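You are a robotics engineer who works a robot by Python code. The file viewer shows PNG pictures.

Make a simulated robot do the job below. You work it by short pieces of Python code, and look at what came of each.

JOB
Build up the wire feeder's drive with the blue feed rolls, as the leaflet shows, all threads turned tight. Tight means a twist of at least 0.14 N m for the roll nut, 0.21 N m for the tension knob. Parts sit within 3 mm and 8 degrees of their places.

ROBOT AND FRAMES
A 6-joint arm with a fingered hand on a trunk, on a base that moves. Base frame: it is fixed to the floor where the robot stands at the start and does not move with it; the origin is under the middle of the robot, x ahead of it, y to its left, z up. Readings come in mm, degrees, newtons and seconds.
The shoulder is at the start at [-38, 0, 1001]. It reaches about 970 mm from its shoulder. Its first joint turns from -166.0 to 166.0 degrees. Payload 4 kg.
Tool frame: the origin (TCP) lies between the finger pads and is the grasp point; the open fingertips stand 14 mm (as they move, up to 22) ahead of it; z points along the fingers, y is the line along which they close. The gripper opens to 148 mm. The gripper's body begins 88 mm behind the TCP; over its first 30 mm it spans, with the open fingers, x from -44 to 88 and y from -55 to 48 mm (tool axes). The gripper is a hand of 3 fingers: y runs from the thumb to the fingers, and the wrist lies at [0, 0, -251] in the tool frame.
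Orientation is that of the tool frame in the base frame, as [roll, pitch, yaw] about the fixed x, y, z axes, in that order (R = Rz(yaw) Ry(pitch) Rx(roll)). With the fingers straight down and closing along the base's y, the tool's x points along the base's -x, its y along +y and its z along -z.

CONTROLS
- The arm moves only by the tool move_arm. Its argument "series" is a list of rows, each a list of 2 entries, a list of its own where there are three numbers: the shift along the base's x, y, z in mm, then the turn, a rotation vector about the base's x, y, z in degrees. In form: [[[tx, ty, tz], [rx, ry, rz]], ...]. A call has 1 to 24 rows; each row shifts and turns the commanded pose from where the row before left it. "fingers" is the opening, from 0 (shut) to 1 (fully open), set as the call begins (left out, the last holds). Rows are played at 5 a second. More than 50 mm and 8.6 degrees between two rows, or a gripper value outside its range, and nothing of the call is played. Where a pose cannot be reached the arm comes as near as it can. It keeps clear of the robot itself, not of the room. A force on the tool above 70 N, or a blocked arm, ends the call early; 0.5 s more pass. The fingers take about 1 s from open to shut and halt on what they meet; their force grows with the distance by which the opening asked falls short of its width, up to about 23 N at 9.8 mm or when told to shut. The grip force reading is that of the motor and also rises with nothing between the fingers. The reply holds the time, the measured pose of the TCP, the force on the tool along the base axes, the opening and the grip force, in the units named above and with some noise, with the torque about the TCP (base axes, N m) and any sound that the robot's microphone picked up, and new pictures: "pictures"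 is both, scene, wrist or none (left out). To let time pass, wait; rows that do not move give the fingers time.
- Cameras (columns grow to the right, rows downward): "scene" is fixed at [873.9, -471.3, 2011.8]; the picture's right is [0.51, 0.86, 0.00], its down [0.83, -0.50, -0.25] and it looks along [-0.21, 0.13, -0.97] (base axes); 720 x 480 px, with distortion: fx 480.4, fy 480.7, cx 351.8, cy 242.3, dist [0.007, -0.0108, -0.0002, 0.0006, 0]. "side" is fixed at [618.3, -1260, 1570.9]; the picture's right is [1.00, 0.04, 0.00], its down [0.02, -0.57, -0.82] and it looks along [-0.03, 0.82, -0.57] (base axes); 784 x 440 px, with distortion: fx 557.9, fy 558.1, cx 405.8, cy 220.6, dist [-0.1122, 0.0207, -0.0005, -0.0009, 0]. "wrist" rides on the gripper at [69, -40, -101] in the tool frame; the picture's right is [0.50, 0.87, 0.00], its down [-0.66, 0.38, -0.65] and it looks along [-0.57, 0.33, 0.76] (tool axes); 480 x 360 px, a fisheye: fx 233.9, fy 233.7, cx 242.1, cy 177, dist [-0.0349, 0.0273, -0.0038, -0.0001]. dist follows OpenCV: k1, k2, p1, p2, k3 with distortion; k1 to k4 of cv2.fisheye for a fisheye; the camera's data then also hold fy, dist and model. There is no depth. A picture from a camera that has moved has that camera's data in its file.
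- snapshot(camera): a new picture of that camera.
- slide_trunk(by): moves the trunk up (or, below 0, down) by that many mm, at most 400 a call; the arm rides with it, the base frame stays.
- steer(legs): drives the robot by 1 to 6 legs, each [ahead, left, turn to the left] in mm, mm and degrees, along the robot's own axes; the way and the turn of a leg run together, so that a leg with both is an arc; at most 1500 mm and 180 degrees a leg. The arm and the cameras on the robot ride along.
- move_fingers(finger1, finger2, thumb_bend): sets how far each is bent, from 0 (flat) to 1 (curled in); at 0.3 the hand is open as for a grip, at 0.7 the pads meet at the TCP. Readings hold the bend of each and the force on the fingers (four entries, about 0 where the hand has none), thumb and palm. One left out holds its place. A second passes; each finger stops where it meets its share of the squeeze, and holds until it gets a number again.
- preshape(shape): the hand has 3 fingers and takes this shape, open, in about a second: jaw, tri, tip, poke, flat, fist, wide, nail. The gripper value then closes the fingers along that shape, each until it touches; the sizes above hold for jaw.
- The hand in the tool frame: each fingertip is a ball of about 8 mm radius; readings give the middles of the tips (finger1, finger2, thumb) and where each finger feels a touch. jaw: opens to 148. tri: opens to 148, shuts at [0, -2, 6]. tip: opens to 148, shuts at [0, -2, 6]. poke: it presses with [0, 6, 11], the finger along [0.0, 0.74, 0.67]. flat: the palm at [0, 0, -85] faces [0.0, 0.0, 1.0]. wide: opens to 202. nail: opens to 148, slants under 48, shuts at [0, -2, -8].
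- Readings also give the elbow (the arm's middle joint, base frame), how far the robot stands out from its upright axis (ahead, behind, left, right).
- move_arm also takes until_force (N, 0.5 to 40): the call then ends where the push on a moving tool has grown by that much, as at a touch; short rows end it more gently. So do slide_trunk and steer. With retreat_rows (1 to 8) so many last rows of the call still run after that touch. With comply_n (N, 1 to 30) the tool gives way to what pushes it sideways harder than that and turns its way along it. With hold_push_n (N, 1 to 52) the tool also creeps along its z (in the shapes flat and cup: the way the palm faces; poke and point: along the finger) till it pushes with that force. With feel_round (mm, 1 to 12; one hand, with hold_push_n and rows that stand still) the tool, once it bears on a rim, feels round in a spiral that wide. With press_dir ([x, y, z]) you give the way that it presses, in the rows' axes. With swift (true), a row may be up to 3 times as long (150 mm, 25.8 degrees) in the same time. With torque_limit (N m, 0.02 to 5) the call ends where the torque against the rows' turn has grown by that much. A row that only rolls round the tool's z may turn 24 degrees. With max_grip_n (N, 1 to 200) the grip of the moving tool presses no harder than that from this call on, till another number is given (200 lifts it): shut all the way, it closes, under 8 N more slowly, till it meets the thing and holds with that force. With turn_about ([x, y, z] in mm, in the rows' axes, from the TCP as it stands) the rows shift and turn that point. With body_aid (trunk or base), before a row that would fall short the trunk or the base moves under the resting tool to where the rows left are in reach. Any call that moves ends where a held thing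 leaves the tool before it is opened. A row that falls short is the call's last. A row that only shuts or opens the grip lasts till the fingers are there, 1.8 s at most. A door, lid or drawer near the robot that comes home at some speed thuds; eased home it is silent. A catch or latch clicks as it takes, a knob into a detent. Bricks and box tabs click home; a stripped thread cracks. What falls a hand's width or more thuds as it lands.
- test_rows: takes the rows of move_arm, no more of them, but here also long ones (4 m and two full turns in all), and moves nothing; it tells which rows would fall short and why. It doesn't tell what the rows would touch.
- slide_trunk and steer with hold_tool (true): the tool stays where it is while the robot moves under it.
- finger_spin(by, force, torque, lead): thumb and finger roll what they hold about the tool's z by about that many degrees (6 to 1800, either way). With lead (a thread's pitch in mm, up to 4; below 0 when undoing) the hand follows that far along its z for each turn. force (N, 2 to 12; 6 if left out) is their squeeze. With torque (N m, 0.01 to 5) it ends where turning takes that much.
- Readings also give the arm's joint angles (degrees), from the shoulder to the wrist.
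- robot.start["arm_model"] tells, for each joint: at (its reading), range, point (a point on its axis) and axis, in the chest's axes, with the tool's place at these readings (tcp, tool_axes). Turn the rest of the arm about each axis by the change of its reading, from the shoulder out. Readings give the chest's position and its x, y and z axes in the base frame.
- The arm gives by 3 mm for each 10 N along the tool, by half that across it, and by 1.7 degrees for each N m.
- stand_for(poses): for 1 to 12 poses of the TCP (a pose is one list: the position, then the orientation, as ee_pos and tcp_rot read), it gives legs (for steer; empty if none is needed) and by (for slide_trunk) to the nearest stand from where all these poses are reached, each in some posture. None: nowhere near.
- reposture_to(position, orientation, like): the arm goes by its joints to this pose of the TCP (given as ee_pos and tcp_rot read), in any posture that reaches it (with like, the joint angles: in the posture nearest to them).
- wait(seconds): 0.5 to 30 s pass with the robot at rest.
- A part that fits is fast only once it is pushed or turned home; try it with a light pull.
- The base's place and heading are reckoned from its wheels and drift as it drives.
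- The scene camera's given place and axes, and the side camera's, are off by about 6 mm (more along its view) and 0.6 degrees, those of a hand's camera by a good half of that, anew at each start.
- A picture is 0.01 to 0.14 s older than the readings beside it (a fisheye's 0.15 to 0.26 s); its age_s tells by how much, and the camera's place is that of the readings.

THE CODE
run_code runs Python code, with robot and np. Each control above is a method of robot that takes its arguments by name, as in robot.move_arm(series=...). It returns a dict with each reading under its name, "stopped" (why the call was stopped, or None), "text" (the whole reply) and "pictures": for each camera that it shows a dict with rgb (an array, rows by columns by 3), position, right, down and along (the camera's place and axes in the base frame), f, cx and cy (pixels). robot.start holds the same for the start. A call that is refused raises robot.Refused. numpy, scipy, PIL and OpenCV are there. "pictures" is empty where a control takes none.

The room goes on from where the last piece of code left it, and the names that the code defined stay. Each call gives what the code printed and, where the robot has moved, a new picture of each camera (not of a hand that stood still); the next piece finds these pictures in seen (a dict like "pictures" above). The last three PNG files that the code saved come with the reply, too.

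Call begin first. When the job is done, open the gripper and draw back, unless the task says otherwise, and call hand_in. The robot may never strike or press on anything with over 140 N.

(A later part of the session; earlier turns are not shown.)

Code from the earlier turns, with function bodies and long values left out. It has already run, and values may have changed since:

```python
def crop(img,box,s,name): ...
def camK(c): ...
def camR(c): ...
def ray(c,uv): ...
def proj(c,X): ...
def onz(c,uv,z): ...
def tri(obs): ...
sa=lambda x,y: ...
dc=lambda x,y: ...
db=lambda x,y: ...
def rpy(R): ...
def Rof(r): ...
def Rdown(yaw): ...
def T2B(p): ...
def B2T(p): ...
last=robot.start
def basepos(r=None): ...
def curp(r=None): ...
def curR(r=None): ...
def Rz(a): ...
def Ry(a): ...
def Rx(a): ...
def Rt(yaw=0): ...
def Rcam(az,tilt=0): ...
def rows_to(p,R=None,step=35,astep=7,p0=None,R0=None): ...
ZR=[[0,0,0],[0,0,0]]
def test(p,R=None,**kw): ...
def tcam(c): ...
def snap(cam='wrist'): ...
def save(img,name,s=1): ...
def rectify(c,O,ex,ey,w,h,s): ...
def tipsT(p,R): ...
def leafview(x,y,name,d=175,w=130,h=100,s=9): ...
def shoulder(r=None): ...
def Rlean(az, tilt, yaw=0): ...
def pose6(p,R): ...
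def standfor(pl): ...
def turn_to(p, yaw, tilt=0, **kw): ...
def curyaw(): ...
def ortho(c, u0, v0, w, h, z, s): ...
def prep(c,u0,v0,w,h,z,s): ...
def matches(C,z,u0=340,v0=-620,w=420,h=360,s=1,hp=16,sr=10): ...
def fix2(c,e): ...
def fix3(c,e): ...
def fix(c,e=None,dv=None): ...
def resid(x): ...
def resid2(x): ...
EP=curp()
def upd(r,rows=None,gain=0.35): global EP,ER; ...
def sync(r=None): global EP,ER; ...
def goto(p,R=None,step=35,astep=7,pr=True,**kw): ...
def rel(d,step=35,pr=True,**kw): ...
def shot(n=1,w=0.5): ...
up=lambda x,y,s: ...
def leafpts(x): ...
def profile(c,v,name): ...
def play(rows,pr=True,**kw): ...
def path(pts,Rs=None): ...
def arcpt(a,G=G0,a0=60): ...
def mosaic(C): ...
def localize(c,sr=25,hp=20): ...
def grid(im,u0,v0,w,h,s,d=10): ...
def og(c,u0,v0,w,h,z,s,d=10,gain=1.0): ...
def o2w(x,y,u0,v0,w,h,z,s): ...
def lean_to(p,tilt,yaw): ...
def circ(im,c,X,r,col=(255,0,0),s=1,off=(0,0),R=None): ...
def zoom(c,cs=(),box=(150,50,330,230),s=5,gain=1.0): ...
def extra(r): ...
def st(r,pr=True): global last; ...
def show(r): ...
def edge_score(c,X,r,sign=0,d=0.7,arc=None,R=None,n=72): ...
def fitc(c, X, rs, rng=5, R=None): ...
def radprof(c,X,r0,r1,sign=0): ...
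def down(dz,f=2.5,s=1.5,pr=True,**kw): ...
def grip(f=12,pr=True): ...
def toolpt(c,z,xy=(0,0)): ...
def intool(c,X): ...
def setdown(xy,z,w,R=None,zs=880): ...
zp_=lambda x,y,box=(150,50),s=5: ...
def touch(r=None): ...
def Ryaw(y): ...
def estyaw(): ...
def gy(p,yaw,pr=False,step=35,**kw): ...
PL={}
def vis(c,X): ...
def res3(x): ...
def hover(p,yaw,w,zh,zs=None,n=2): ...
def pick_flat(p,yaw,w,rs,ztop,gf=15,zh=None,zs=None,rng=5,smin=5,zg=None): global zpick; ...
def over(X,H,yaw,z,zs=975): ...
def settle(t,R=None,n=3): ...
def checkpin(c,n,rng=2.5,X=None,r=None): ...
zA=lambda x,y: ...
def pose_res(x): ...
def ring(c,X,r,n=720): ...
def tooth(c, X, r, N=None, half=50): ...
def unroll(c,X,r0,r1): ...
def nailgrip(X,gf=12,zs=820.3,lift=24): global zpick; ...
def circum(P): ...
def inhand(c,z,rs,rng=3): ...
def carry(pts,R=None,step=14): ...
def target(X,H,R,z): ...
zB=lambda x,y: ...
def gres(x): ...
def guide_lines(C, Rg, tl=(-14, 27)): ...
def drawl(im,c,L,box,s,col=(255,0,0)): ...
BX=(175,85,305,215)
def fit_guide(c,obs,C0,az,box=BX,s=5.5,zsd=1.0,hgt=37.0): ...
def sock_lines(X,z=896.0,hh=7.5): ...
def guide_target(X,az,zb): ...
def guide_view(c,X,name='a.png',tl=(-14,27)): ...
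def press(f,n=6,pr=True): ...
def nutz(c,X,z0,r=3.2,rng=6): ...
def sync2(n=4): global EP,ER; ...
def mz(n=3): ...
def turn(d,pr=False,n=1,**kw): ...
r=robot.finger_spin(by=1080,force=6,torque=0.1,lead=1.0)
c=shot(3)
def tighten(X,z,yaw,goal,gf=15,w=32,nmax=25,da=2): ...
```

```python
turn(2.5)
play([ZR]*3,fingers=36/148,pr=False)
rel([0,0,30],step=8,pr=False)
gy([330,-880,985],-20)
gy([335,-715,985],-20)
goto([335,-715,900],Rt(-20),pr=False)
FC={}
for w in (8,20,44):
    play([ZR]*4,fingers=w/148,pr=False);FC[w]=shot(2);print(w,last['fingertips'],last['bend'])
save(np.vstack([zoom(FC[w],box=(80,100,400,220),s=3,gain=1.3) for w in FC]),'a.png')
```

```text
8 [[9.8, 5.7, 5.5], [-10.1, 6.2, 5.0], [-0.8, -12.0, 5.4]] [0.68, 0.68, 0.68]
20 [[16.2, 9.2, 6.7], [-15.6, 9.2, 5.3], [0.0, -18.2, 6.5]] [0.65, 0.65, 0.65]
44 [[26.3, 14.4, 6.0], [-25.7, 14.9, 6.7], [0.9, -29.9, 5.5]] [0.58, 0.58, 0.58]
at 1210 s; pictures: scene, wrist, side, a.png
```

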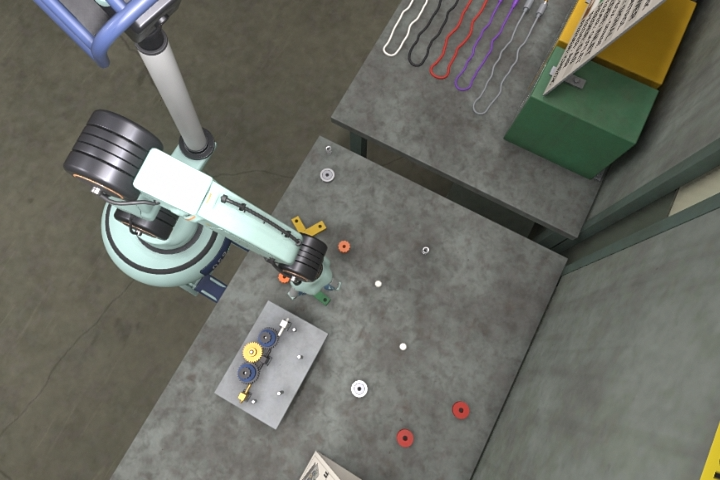

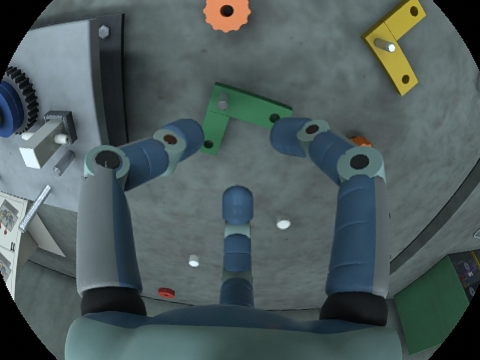

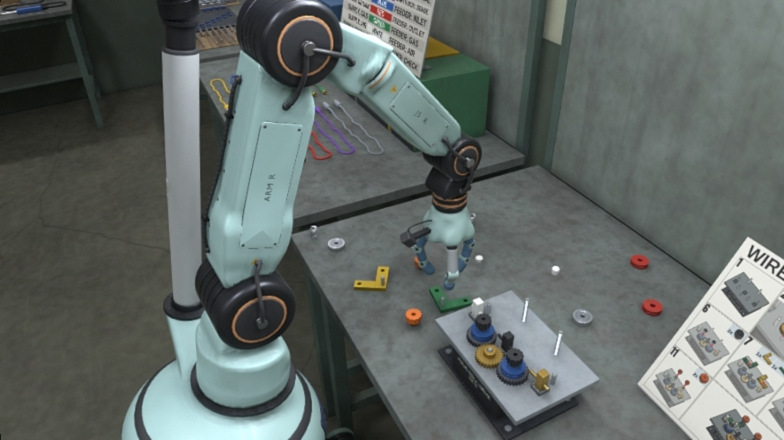

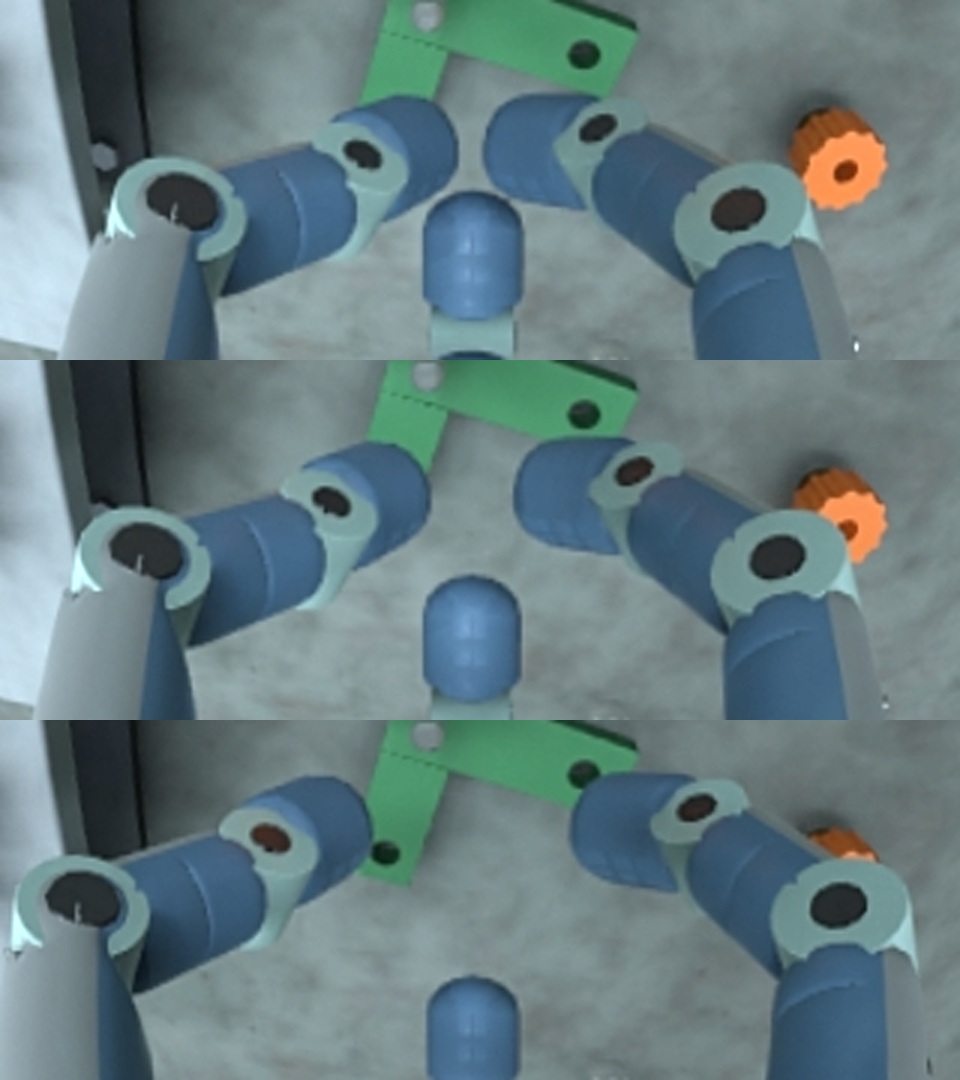

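```python
def onplane(c,uv,az,off):
    d=c['R'].T@ray(c,uv);o=intool(c,c['position']);e=np.array([np.cos(np.radians(az)),np.sin(np.radians(az)),0]);n=np.array([-e[1],e[0],0])
    if n@o<0:n=-n
    s=(off-n@o)/(n@d);X=o+s*d;return round(X@e,1),round(X[2],1)
for w,y0,pts in ((8,0,[(362,154),(598,127),(180,202),(738,208)]),(20,360,[(330,501),(635,469),(146,552),(778,557)]),(44,720,[(269,838),(697,807),(82,899),(838,904)])):
    c=FC[w];P=[zp_(x,y-y0,(80,100),3) for x,y in pts]
    print(w,onplane(c,P[0],-90,9),onplane(c,P[1],30,9),onplane(c,P[2],-90,10.5),onplane(c,P[3],30,10.5))
goto([340,-722,880],Rt(-20),fingers=0.8,pr=False);ca1=shot(3)
gy([340,-722,880],-110);ca2=shot(3)
GA=(343,-715,100,100,828.3,7)
save(np.hstack([og(k,*GA,gain=1.3) for k in (ca1,ca2)]),'a.png')
save(np.hstack([zoom(k,box=(160,50,330,200),s=4,gain=1.3) for k in (ca1,ca2)]),'b.png')
```

```text
8 (np.float64(24.0), np.float64(-14.1)) (np.float64(28.3), np.float64(-9.6)) (np.float64(44.9), np.float64(-40.7)) (np.float64(43.2), np.float64(-40.4))
20 (np.float64(29.3), np.float64(-14.4)) (np.float64(34.8), np.float64(-9.2)) (np.float64(49.2), np.float64(-41.4)) (np.float64(48.1), np.float64(-41.4))
44 (np.float64(39.3), np.float64(-15.4)) (np.float64(45.1), np.float64(-10.6)) (np.float64(57.0), np.float64(-43.8)) (np.float64(55.2), np.float64(-43.3))
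at 1214 s; pictures: scene, wrist, side, a.png, b.png
```

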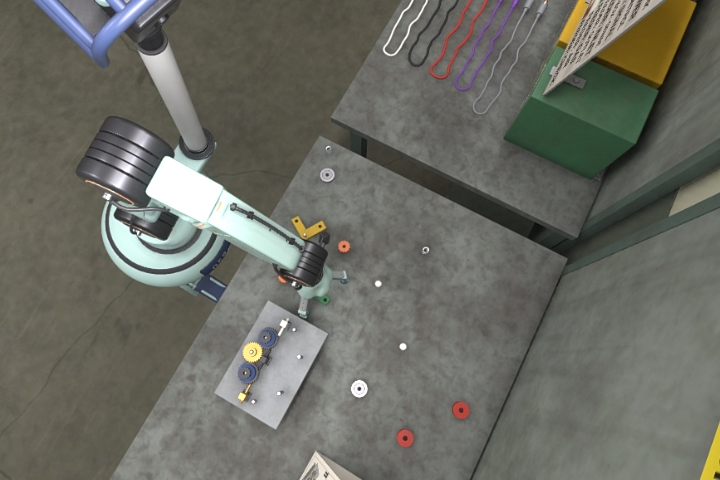

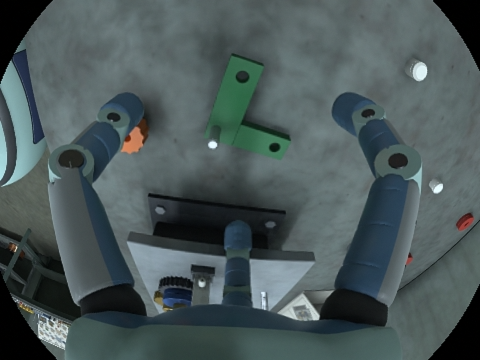

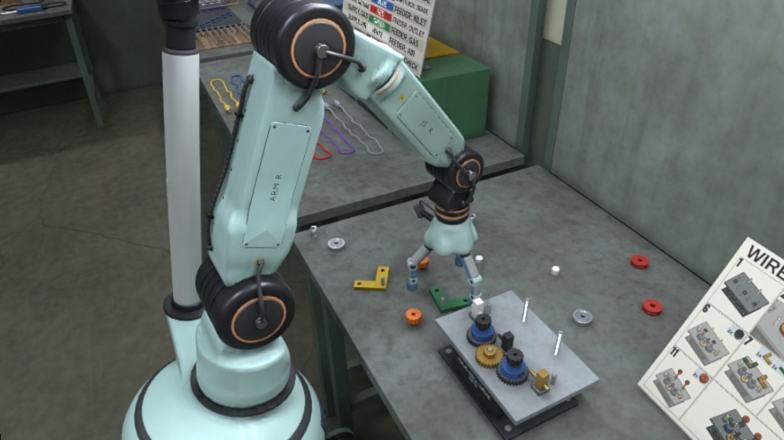

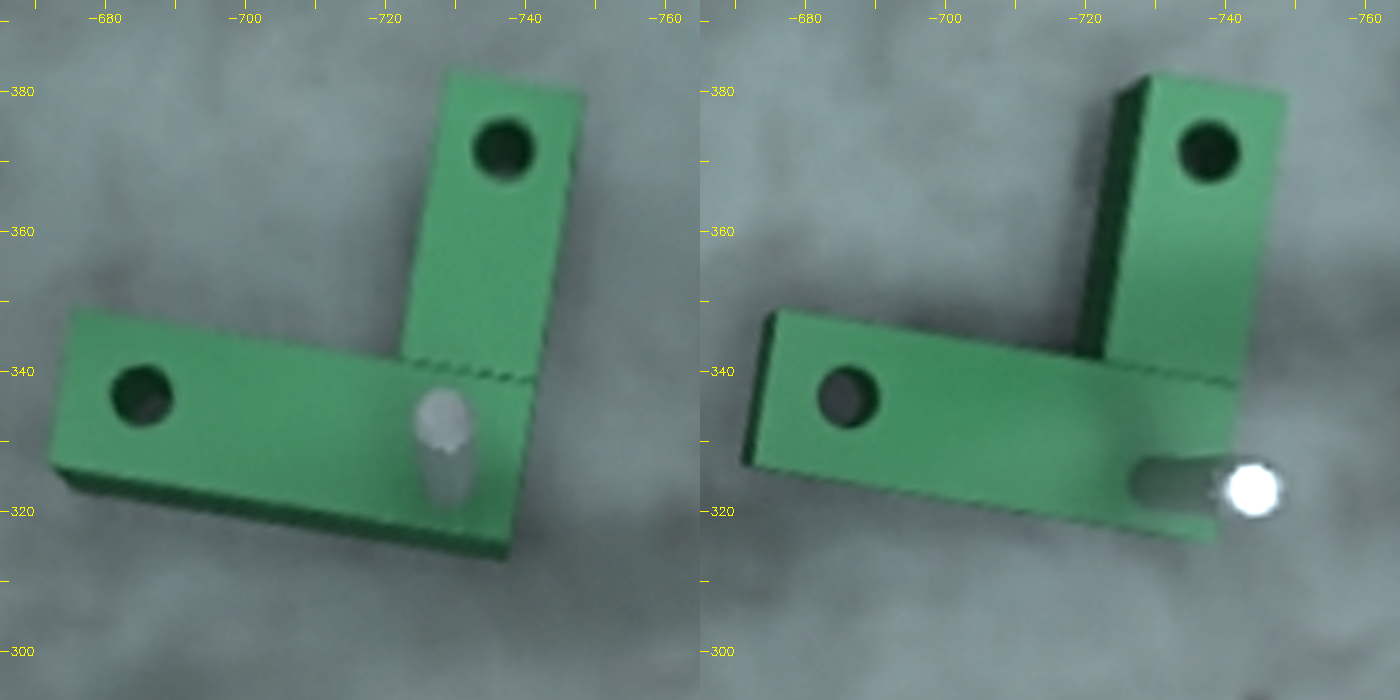

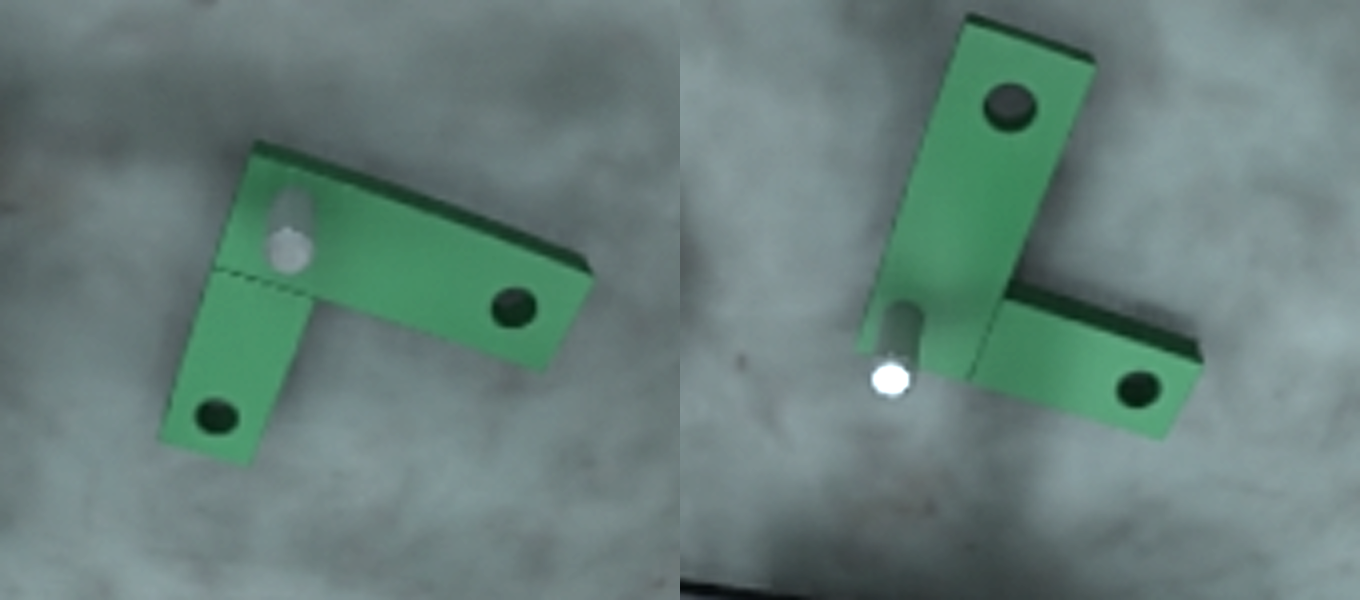

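```python
def tri_circ(cs,Xs,rs,rng=2):
    obs=[]
    for c,X in zip(cs,Xs):
        Xf,s=fitc(c,X,rs,rng=rng);obs.append((c,proj(c,Xf)))
    return tri(obs)
gP,e=tri_circ((ca1,ca2),[[336.3,-685.5,828.3]]*2,[(4.4,1)]);print(gP,e,radprof(ca1,gP,3,6,1))
gR,e=tri_circ((ca1,ca2),[[371.3,-737.3,828.3]]*2,[(4.4,1)]);print(gR,e,radprof(ca1,gR,3,6,1))
gN,e=tri([(ca1,zp_(290,251,(160,50),4)),(ca2,zp_(890-680,379,(160,50),4))]);print(gN,e,radprof(ca1,gN,2,6,-1))
def rigid2(A,B):
    A=np.array(A)[:,:2];B=np.array(B)[:,:2];a=A-A.mean(0);b=B-B.mean(0)
    th=np.degrees(np.arctan2((a[:,0]*b[:,1]-a[:,1]*b[:,0]).sum(),(a*b).sum()));Rm=Rz(th)[:2,:2]
    return th,(lambda X:Rm@(np.array(X)[:2]-A.mean(0))+B.mean(0))
th,fm=rigid2([gP,gR],[PL['pivL'],PL['rodL']]);print(th,np.linalg.norm((gP-gR)[:2]),np.linalg.norm((PL['pivL']-PL['rodL'])[:2]),np.linalg.norm((PL['pivR']-PL['rodR'])[:2]),fm(gN))
OB={'nutL':(PL['shL'],12.5,934),'nutR':(PL['shR'],12.5,934),'rollL':(PL['shL'],19,911),'rollR':(PL['shR'],19,911),'gL':(PL['sqL'],9.4,925),'gM':(PL['sqM'],9.4,925),'gR':(PL['sqR'],9.4,925),
    'rodL':(PL['rodL'],3,940),'rodR':(PL['rodR'],3,940),'pivL':(PL['pivL'],4,912),'pivR':(PL['pivR'],4,912)}
def fingerpts(p,yaw,w):
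    r0=w/2+8;K=np.array([[r0-1,-12,2.5],[r0,-5.5,8.5],[r0+14.5,12,10],[r0+31,41,11.5],[r0+25,85,12]])
    S=np.vstack([np.linspace(K[i],K[i+1],8) for i in range(4)]);out=[]
    for az in (yaw+30,yaw+150,yaw-90):
        out.append(np.c_[p[0]+S[:,0]*np.cos(np.radians(az)),p[1]+S[:,0]*np.sin(np.radians(az)),p[2]+S[:,1],S[:,2]])
    return np.vstack(out)
def clear(p,yaw,w,skip=()):
    Q=fingerpts(p,yaw,w);res=[]
    for k,(X,r,zt) in OB.items():
        if k in skip: continue
        d=np.hypot(np.maximum(np.linalg.norm(Q[:,:2]-X[:2],axis=1)-r,0),np.maximum(Q[:,2]-zt,0))-Q[:,3]
        res.append((round(d.min(),1),k))
    return sorted(res)[:2]
for yaw in range(-110,10,10): print(yaw,clear(np.r_[fm(gN),916],yaw,16))
```

```text
[ 336.01 -685.7   829.41] [0.2, 0.2] [(np.float64(4.4), np.float32(7.5))]
[ 371.   -737.05  829.26] [0.0, 0.0] [(np.float64(4.3), np.float32(7.2))]
[ 323.34 -729.2   850.15] [0.5, 0.5] [(np.float64(3.7), np.float32(4.9))]
10.14726973130313 62.138107996141 62.46846005687892 62.35068652839837 [ 347.66 -880.48]
-110 [(np.float64(-8.6), 'nutL'), (np.float64(-4.1), 'rollL')]
-100 [(np.float64(-10.2), 'nutL'), (np.float64(-5.4), 'rollL')]
-90 [(np.float64(-10.2), 'nutL'), (np.float64(-5.8), 'rollL')]
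-80 [(np.float64(-10.2), 'nutL'), (np.float64(-5.4), 'rollL')]
-70 [(np.float64(-8.8), 'nutL'), (np.float64(-4.2), 'rollL')]
-60 [(np.float64(-3.2), 'nutL'), (np.float64(-2.2), 'rollL')]
-50 [(np.float64(0.3), 'rollL'), (np.float64(1.6), 'gL')]
-40 [(np.float64(-1.0), 'rodL'), (np.float64(-0.2), 'gL')]
-30 [(np.float64(-3.7), 'rodL'), (np.float64(-2.1), 'gM')]
-20 [(np.float64(-2.3), 'gM'), (np.float64(-1.6), 'rodL')]
-10 [(np.float64(-0.3), 'gM'), (np.float64(0.4), 'rollL')]
0 [(np.float64(-2.9), 'nutL'), (np.float64(-2.1), 'rollL')]
at 1214 s; pictures: none, as the robot has not moved
```

```python
for yaw in (-50,-15,-12,-10,-8): print(yaw,clear(np.r_[fm(gN),919.5],yaw,8),clear(np.r_[fm(gN),921],yaw,14))
play([ZR]*3,fingers=22/148,pr=False)
yp=-10-th
o=Rt(yp)@np.array([0,0.5,0])
gy([gN[0]-o[0],gN[1]-o[1],880],yp)
goto([gN[0]-o[0],gN[1]-o[1],866],Rt(yp),step=6,pr=False)
c=shot(3);print(fitc(c,gN,[(3.7,-1)],rng=2),fitc(c,gP,[(4.4,1)],rng=2),fitc(c,gR,[(4.4,1)],rng=2))
save(zoom(c,[(gN,3.7),(gP,4.4),(gR,4.4)],box=(160,70,340,220),s=5,gain=1.3),'a.png')
```

```text
-50 [(np.float64(2.5), 'nutL'), (np.float64(3.4), 'rollL')] [(np.float64(2.6), 'nutL'), (np.float64(2.8), 'rollL')]
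-15 [(np.float64(3.3), 'gM'), (np.float64(4.5), 'rollL')] [(np.float64(1.9), 'gM'), (np.float64(3.3), 'rodL')]
-12 [(np.float64(3.7), 'gM'), (np.float64(3.8), 'nutL')] [(np.float64(2.4), 'gM'), (np.float64(3.3), 'rollL')]
-10 [(np.float64(2.8), 'nutL'), (np.float64(3.5), 'rollL')] [(np.float64(2.8), 'gM'), (np.float64(2.8), 'nutL')]
-8 [(np.float64(1.8), 'nutL'), (np.float64(3.1), 'rollL')] [(np.float64(1.8), 'nutL'), (np.float64(2.4), 'rollL')]
(array([ 323.09, -728.78,  850.15]), np.float32(6.64)) (array([ 334.83, -684.65,  829.41]), np.float32(2.94)) (array([ 371.25, -736.88,  829.26]), np.float32(6.11))
at 1221 s; pictures: scene, wrist, side, a.png
```

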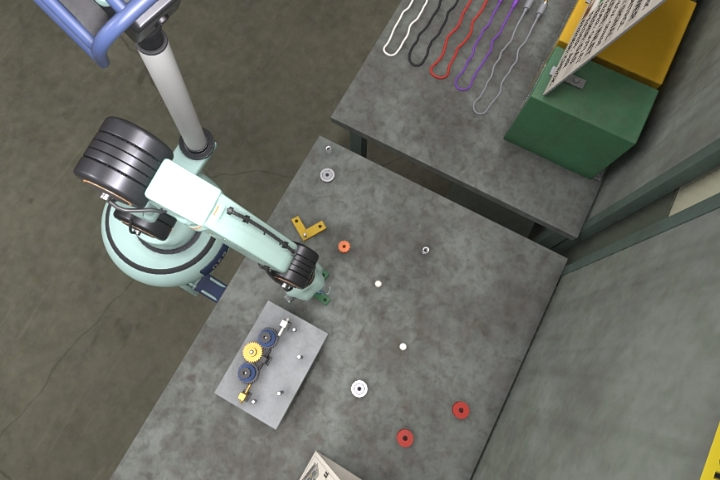

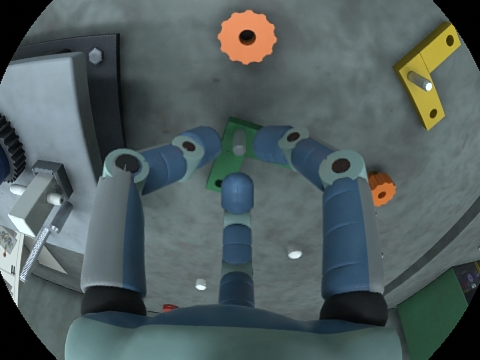

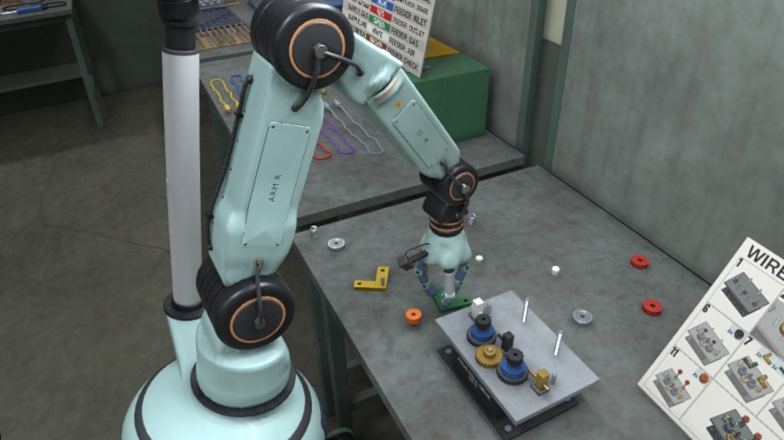

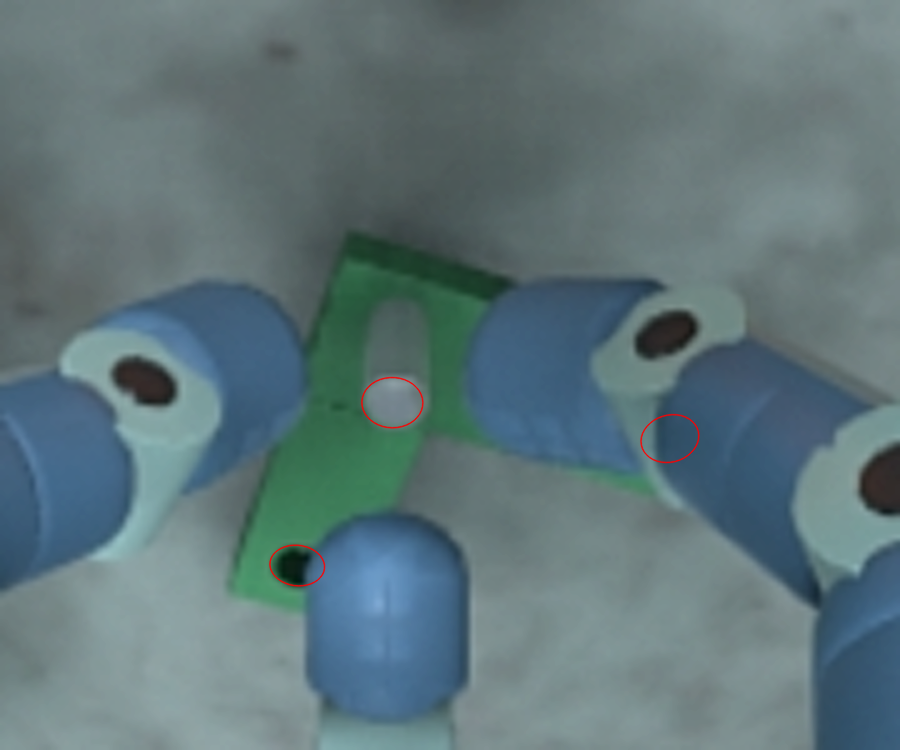

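```python
gN2=np.array([323.2,-729.0,850.2])
goto([gN2[0]-o[0],gN2[1]-o[1],851],Rt(yp),step=4,until_force=3)
zpick=EP[2]
grip(15);print(touch(),mz(2))
cA=shot(3)
rel([0,0,25],step=5,pr=False)
st(robot.wait(seconds=1),False)
cB=shot(3);print(touch(),last['finger forces'],last['fingertips'],mz(4))
# arm model in the plane, from the two table views
cor=np.array([o2w(x,y,*GA)[:2] for x,y in [(73,310),(50,463),(510,543),(585,93),(447,71),(403,357)]])
cor=np.array([onz(ca1,proj(ca1,np.r_[q,828.3]),829.3) for q in cor]);print(cor)
AG=dict(P=np.r_[gP[:2],829.3],R=np.r_[gR[:2],829.3],N=gN2,cor=cor)
def arm_draw(c,A,T,box=(160,90,340,240),s=4,gain=1.3):
    Rm,tm=T;f=lambda X:Rm@X+tm
    im=zoom(c,[(f(A['P']),4.4,(255,0,0),Rm),(f(A['R']),4.4,(255,0,0),Rm),(f(A['N']),3.7,(255,0,0),Rm)],box=box,s=s,gain=gain)
    K=A['cor'];L=[(f(K[i]),f(K[i-1])) for i in range(6)]+[(f(k),f(k-[0,0,9])) for k in K]
    return drawl(im,c,L,box,s)
def carried(c0,c1,T=(np.eye(3),np.zeros(3))):
    Rm=c1['R']@c0['R'].T;return Rm@T[0],Rm@(T[1]-c0['p'])+c1['p']
I0=(np.eye(3),np.zeros(3))
save(np.hstack([arm_draw(cA,AG,I0),arm_draw(cB,AG,carried(cA,cB))]),'a.png')
```

```text
t1222 P [ 323.5 -730.1  851.8] E [ 323.2 -729.7  851.3] F [0.2 0.7 0. ] M [0.   0.   0.02] w 21.9 ff [0.0, 0.0, 0.0, 0.0, 0.1, 0.0] 
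grip w 0.0 g 15.1 ff [0.1, 0.1, 0.1, 0.0, 0.1, 0.0] tips [[6.4, 3.5, 6.8], [-6.7, 3.1, 7.7], [-0.1, -3.3, 4.7]] F [-0.1  0.2  0.2]
[] (array([-0.01, -0.02,  0.  ]), array([-0.12,  0.18, -0.02]))
t1226 P [ 323.8 -730.   850.9] E [ 323.2 -729.8  850.9] F [ 0.9  0.5 -0.3] M [ 0.02  0.01 -0.01] w 0.0 ff [0.1, 0.1, 0.0, 0.0, 0.0, 0.0] ['stopped in row 2: the held thing left the tool; the commanded pose is now the measured one']
[] [0.1, 0.1, 0.0, 0.1, 0.0, 0.0] [[6.4, 3.5, 6.8], [-5.9, 3.5, 5.7], [0.0, -2.2, 5.2]] (array([-0.  ,  0.01, -0.  ]), array([-0.12, -0.08, -0.01]))
[[ 348.08 -675.88  829.3 ]
 [ 326.36 -672.61  829.3 ]
 [ 315.01 -737.9   829.3 ]
 [ 378.88 -748.54  829.3 ]
 [ 382.   -728.96  829.3 ]
 [ 341.41 -722.71  829.3 ]]
at 1230 s; pictures: scene, wrist, side, a.png
```

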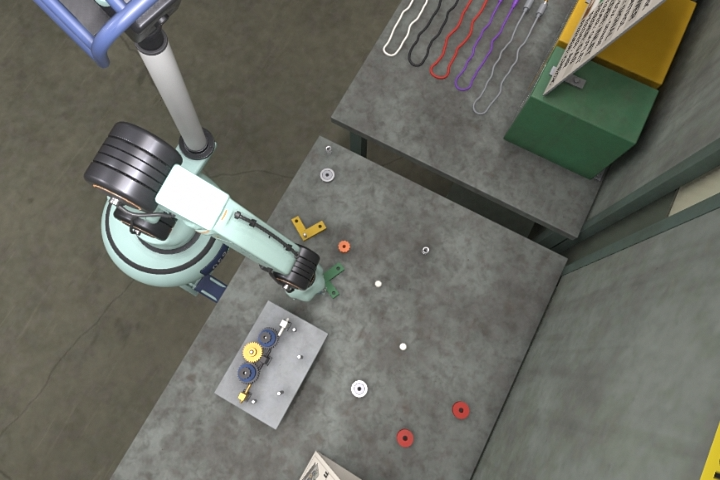

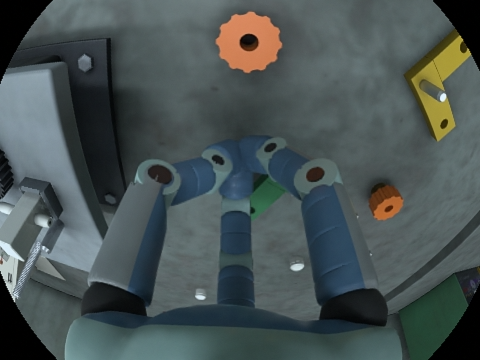

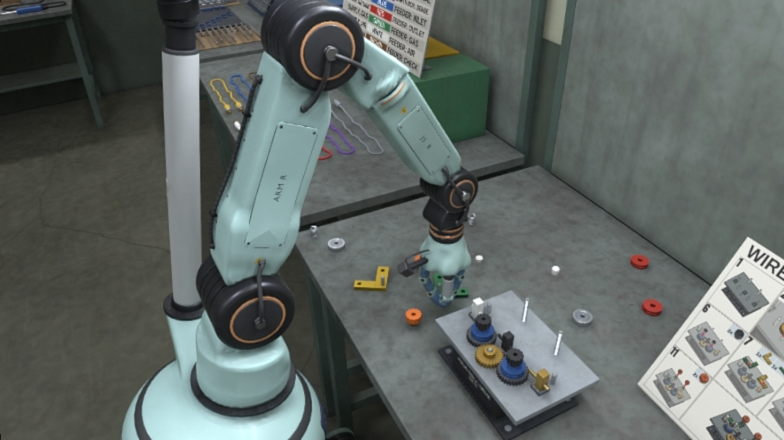

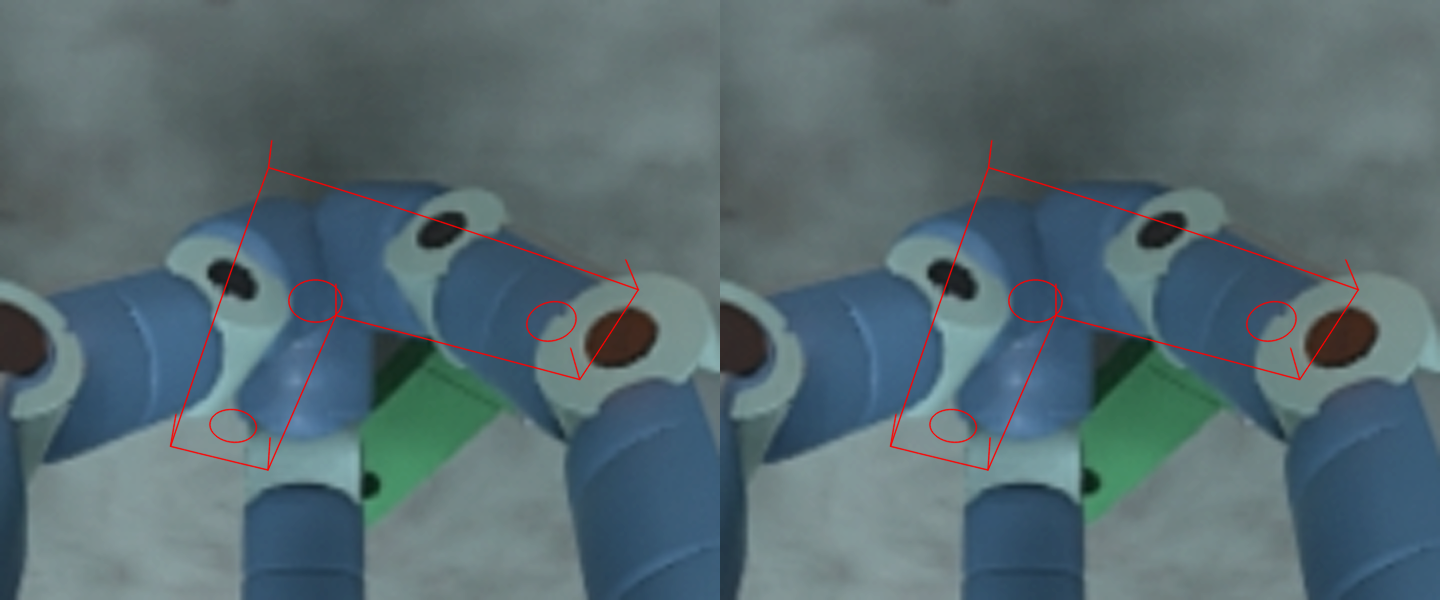

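```python
play([ZR]*2,fingers=8/148,pr=False)
goto([EP[0],EP[1],900],step=10,pr=False)
goto([370,-690,900],Rt(-20),pr=False)
st(robot.preshape(shape='nail'),False)
FN={}
for w in (44,28,20):
    play([ZR]*4,fingers=w/148,pr=False);FN[w]=shot(2);print(w,last['fingertips'],last['bend'])
save(np.vstack([zoom(FN[w],box=(60,100,420,240),s=3,gain=1.3) for w in FN]),'a.png')
play([ZR]*4,fingers=0.75,pr=False);ca1=shot(3)
gy([370,-680,900],-110);ca2=shot(3)
GA=(365,-690,110,110,829.3,6)
save(np.hstack([og(k,*GA,gain=1.3) for k in (ca1,ca2)]),'b.png')
```

```text
44 [[25.7, 14.5, -8.3], [-25.5, 14.4, -7.5], [-0.4, -30.0, -7.7]] [0.62, 0.62, 0.51]
28 [[19.2, 10.6, -8.0], [-18.3, 11.1, -8.1], [-0.5, -22.1, -8.1]] [0.68, 0.68, 0.56]
20 [[16.2, 8.8, -8.7], [-16.2, 9.1, -7.9], [-0.5, -18.0, -8.2]] [0.7, 0.7, 0.58]
at 1247 s; pictures: scene, wrist, side, a.png, b.png
```

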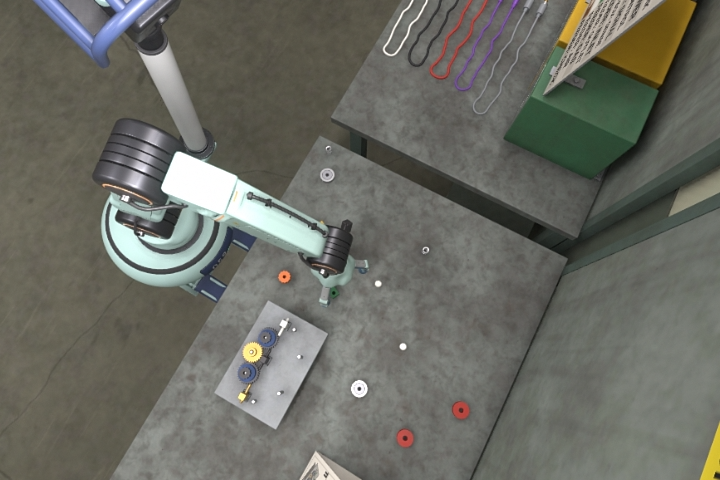

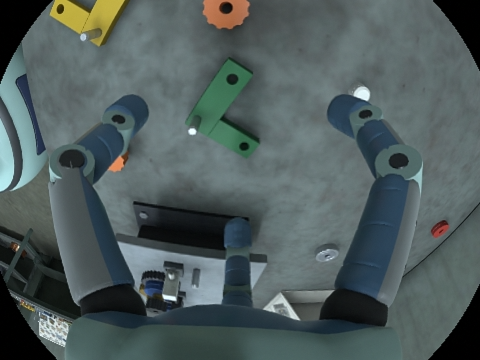

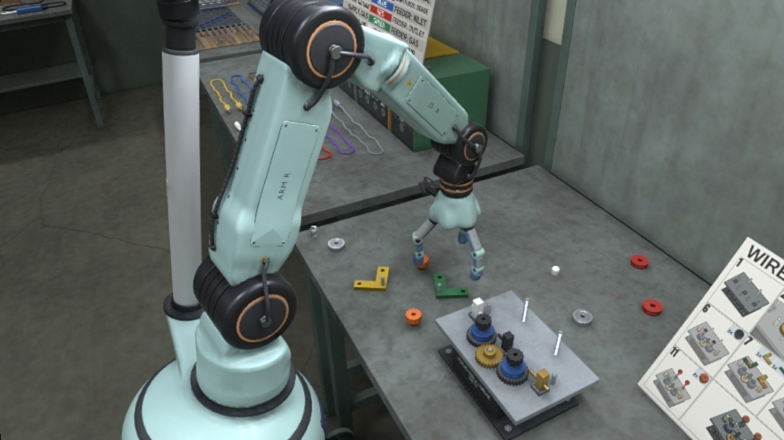

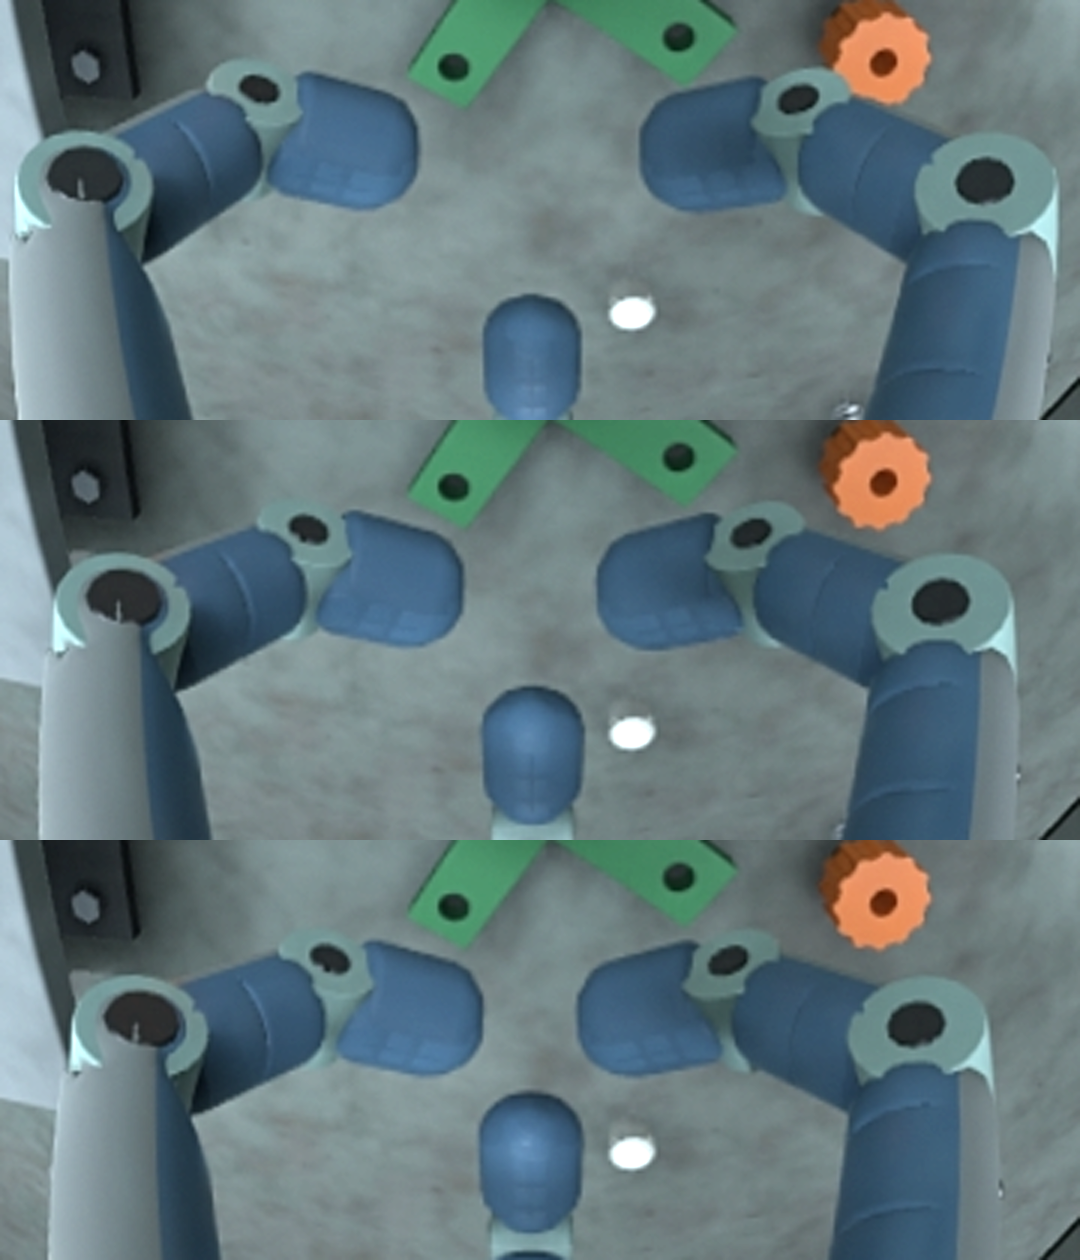

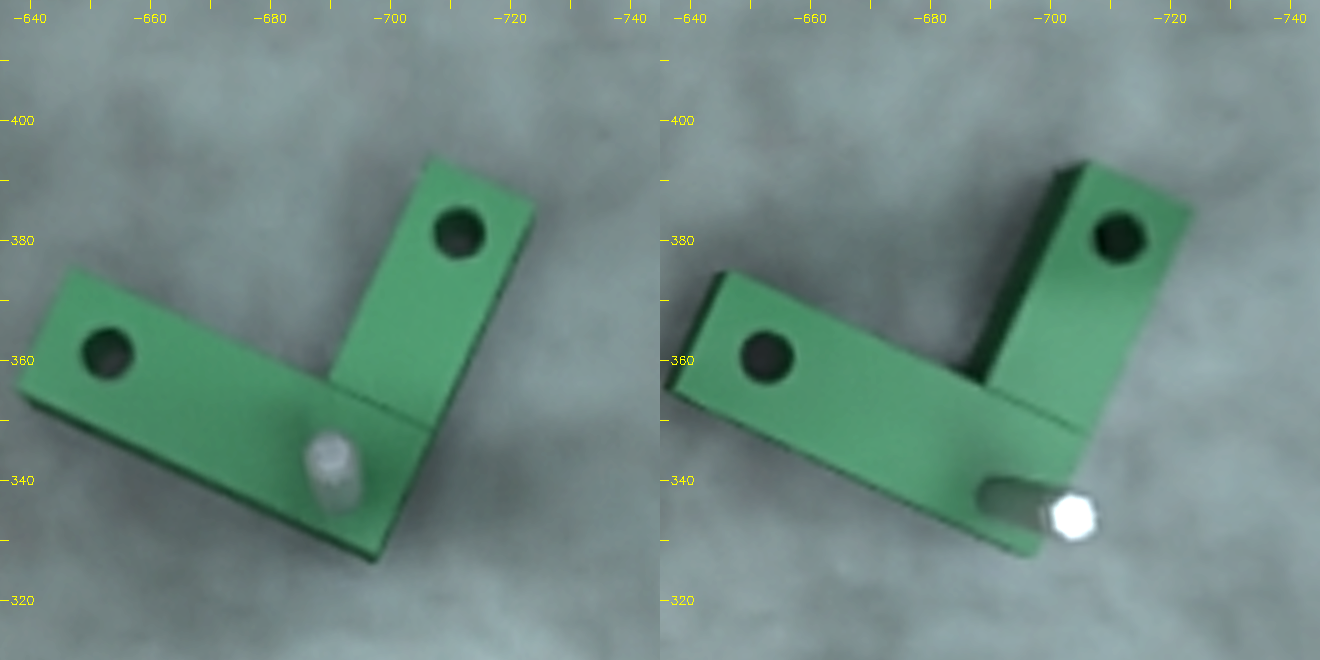

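```python
for w,y0,pts in ((44,0,[(258,88),(798,98),(85,178),(985,180)]),(28,420,[(308,529),(752,533),(123,598),(941,602)]),(20,840,[(330,959),(728,959),(141,1019),(917,1025)])):
    c=FN[w];P=[zp_(x,y-y0,(60,100),3) for x,y in pts]
    print(w,[tuple(map(float,q)) for q in (onplane(c,P[0],-90,9),onplane(c,P[1],30,9),onplane(c,P[2],-90,10.5),onplane(c,P[3],30,10.5))])
# green arm in its own frame (final pose)
AG['cor'][:,2]=829.3
print('final corners',[fm(k).round(1) for k in AG['cor']],fm(gN2),fm(gP),fm(gR))
gP2,e=tri_circ((ca1,ca2),[[361,-653,829.3]]*2,[(4.4,1)]);print(gP2,e)
gR2,e=tri_circ((ca1,ca2),[[381,-711.5,829.3]]*2,[(4.4,1)]);print(gR2,e)
print(rigid2([gP2,gR2],[PL['pivL'],PL['rodL']])[0])
```

```text
44 [(51.1, -15.7), (49.8, -17.6), (63.0, -47.4), (64.4, -48.3)]
28 [(42.7, -15.5), (42.7, -16.5), (59.1, -44.9), (59.8, -45.8)]
20 [(39.1, -15.5), (39.0, -15.4), (57.1, -43.9), (57.1, -44.7)]
final corners [array([ 362.6, -823.6]), array([ 340.7, -824.2]), array([ 341. , -890.5]), array([ 405.7, -889.7]), array([ 405.4, -869.9]), array([ 364.3, -870.9])] [ 347.49 -880.31] [ 352.47 -835.43] [ 395.96 -879.81]
[ 360.59 -652.89  829.69] [0.3, 0.3]
[ 380.47 -711.32  830.  ] [0.2, 0.2]
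25.62572389204758
at 1247 s; pictures: none, as the robot has not moved
```

```python
def fingerpts_n(p,yaw,w):
    r0=w/2+8;K=np.array([[r0-4,0,1.5],[r0,8,8.7],[r0+21,16,10.3],[r0+37.5,45.5,11.5],[r0+28,88,12]])
    S=np.vstack([np.linspace(K[i],K[i+1],8) for i in range(4)]);out=[]
    for az in (yaw+30,yaw+150,yaw-90):
        out.append(np.c_[p[0]+S[:,0]*np.cos(np.radians(az)),p[1]+S[:,0]*np.sin(np.radians(az)),p[2]+S[:,1],S[:,2]])
    return np.vstack(out)
for nm,u,v0,v1 in (('tubeL',328.3,-842,-860),('tubeM',328.8,-899,-947),('tubeR',329.3,-987,-1005)):
    for i,v in enumerate(np.linspace(v0,v1,7)): OB[nm+str(i)]=(np.array([u,v,0]),3,907.8)
def clear(p,yaw,w,skip=(),nail=False):
    Q=(fingerpts_n if nail else fingerpts)(p,yaw,w);res=[]
    for k,(X,r,zt) in OB.items():
        if k in skip: continue
        d=np.hypot(np.maximum(np.linalg.norm(Q[:,:2]-X[:2],axis=1)-r,0),np.maximum(Q[:,2]-zt,0))-Q[:,3]
        res.append((float(round(d.min(),1)),k))
    return sorted(res)[:3]
for z in (912,909,907): print(z,clear([352.4,-875,z],0,27,nail=True),clear([352.4,-875,z],0,36,nail=True))
# model in final pose, z=0 at the arm's underside
GM=dict(P=np.r_[PL['pivL'][:2],9.3],R=np.r_[PL['rodL'][:2],9.3],N=np.r_[fm(gN2),29.9],cor=np.array([np.r_[fm(k),9.3] for k in AG['cor']]))
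def pose_on_table(M,P,R):
    th,f=rigid2([M['P'],M['R']],[P,R]);Rm=Rz(th);return th,(Rm,np.r_[f([0,0]),820.3])
thg,Tg=pose_on_table(GM,gP2,gR2)
Cg=np.array([352.4,-874.5,0]);Cp=Tg[0]@Cg+Tg[1];print(thg,Cp)
c=hover(Cp,thg,45,858,zs=900,n=3)
print(fitc(c,Tg[0]@GM['P']+Tg[1],[(4.4,1)],rng=2),Tg[0]@GM['P']+Tg[1],fitc(c,Tg[0]@GM['R']+Tg[1],[(4.4,1)],rng=2),Tg[0]@GM['R']+Tg[1])
save(arm_draw(c,GM,Tg,box=(140,60,340,230),s=5),'a.png')
```

```text
912 [(3.1, 'gL'), (4.1, 'tubeL6'), (4.6, 'nutL')] [(3.1, 'gL'), (3.2, 'tubeL6'), (3.7, 'tubeL5')]
909 [(1.3, 'tubeL6'), (2.0, 'tubeL5'), (2.7, 'gL')] [(0.3, 'tubeL6'), (0.8, 'tubeL5'), (1.8, 'tubeL4')]
907 [(-0.5, 'tubeL6'), (0.1, 'tubeL5'), (1.2, 'tubeL4')] [(-1.7, 'tubeL6'), (-1.2, 'tubeL5'), (0.1, 'tubeL4')]
-25.62572389204758 [ 343.56 -687.89  820.3 ]
(array([ 362.07, -652.37,  829.6 ]), np.float32(1.39)) [ 360.47 -652.53  829.6 ] (array([ 381.31, -710.87,  829.6 ]), np.float32(8.29)) [ 380.59 -711.67  829.6 ]
at 1252 s; pictures: scene, wrist, side, a.png
```

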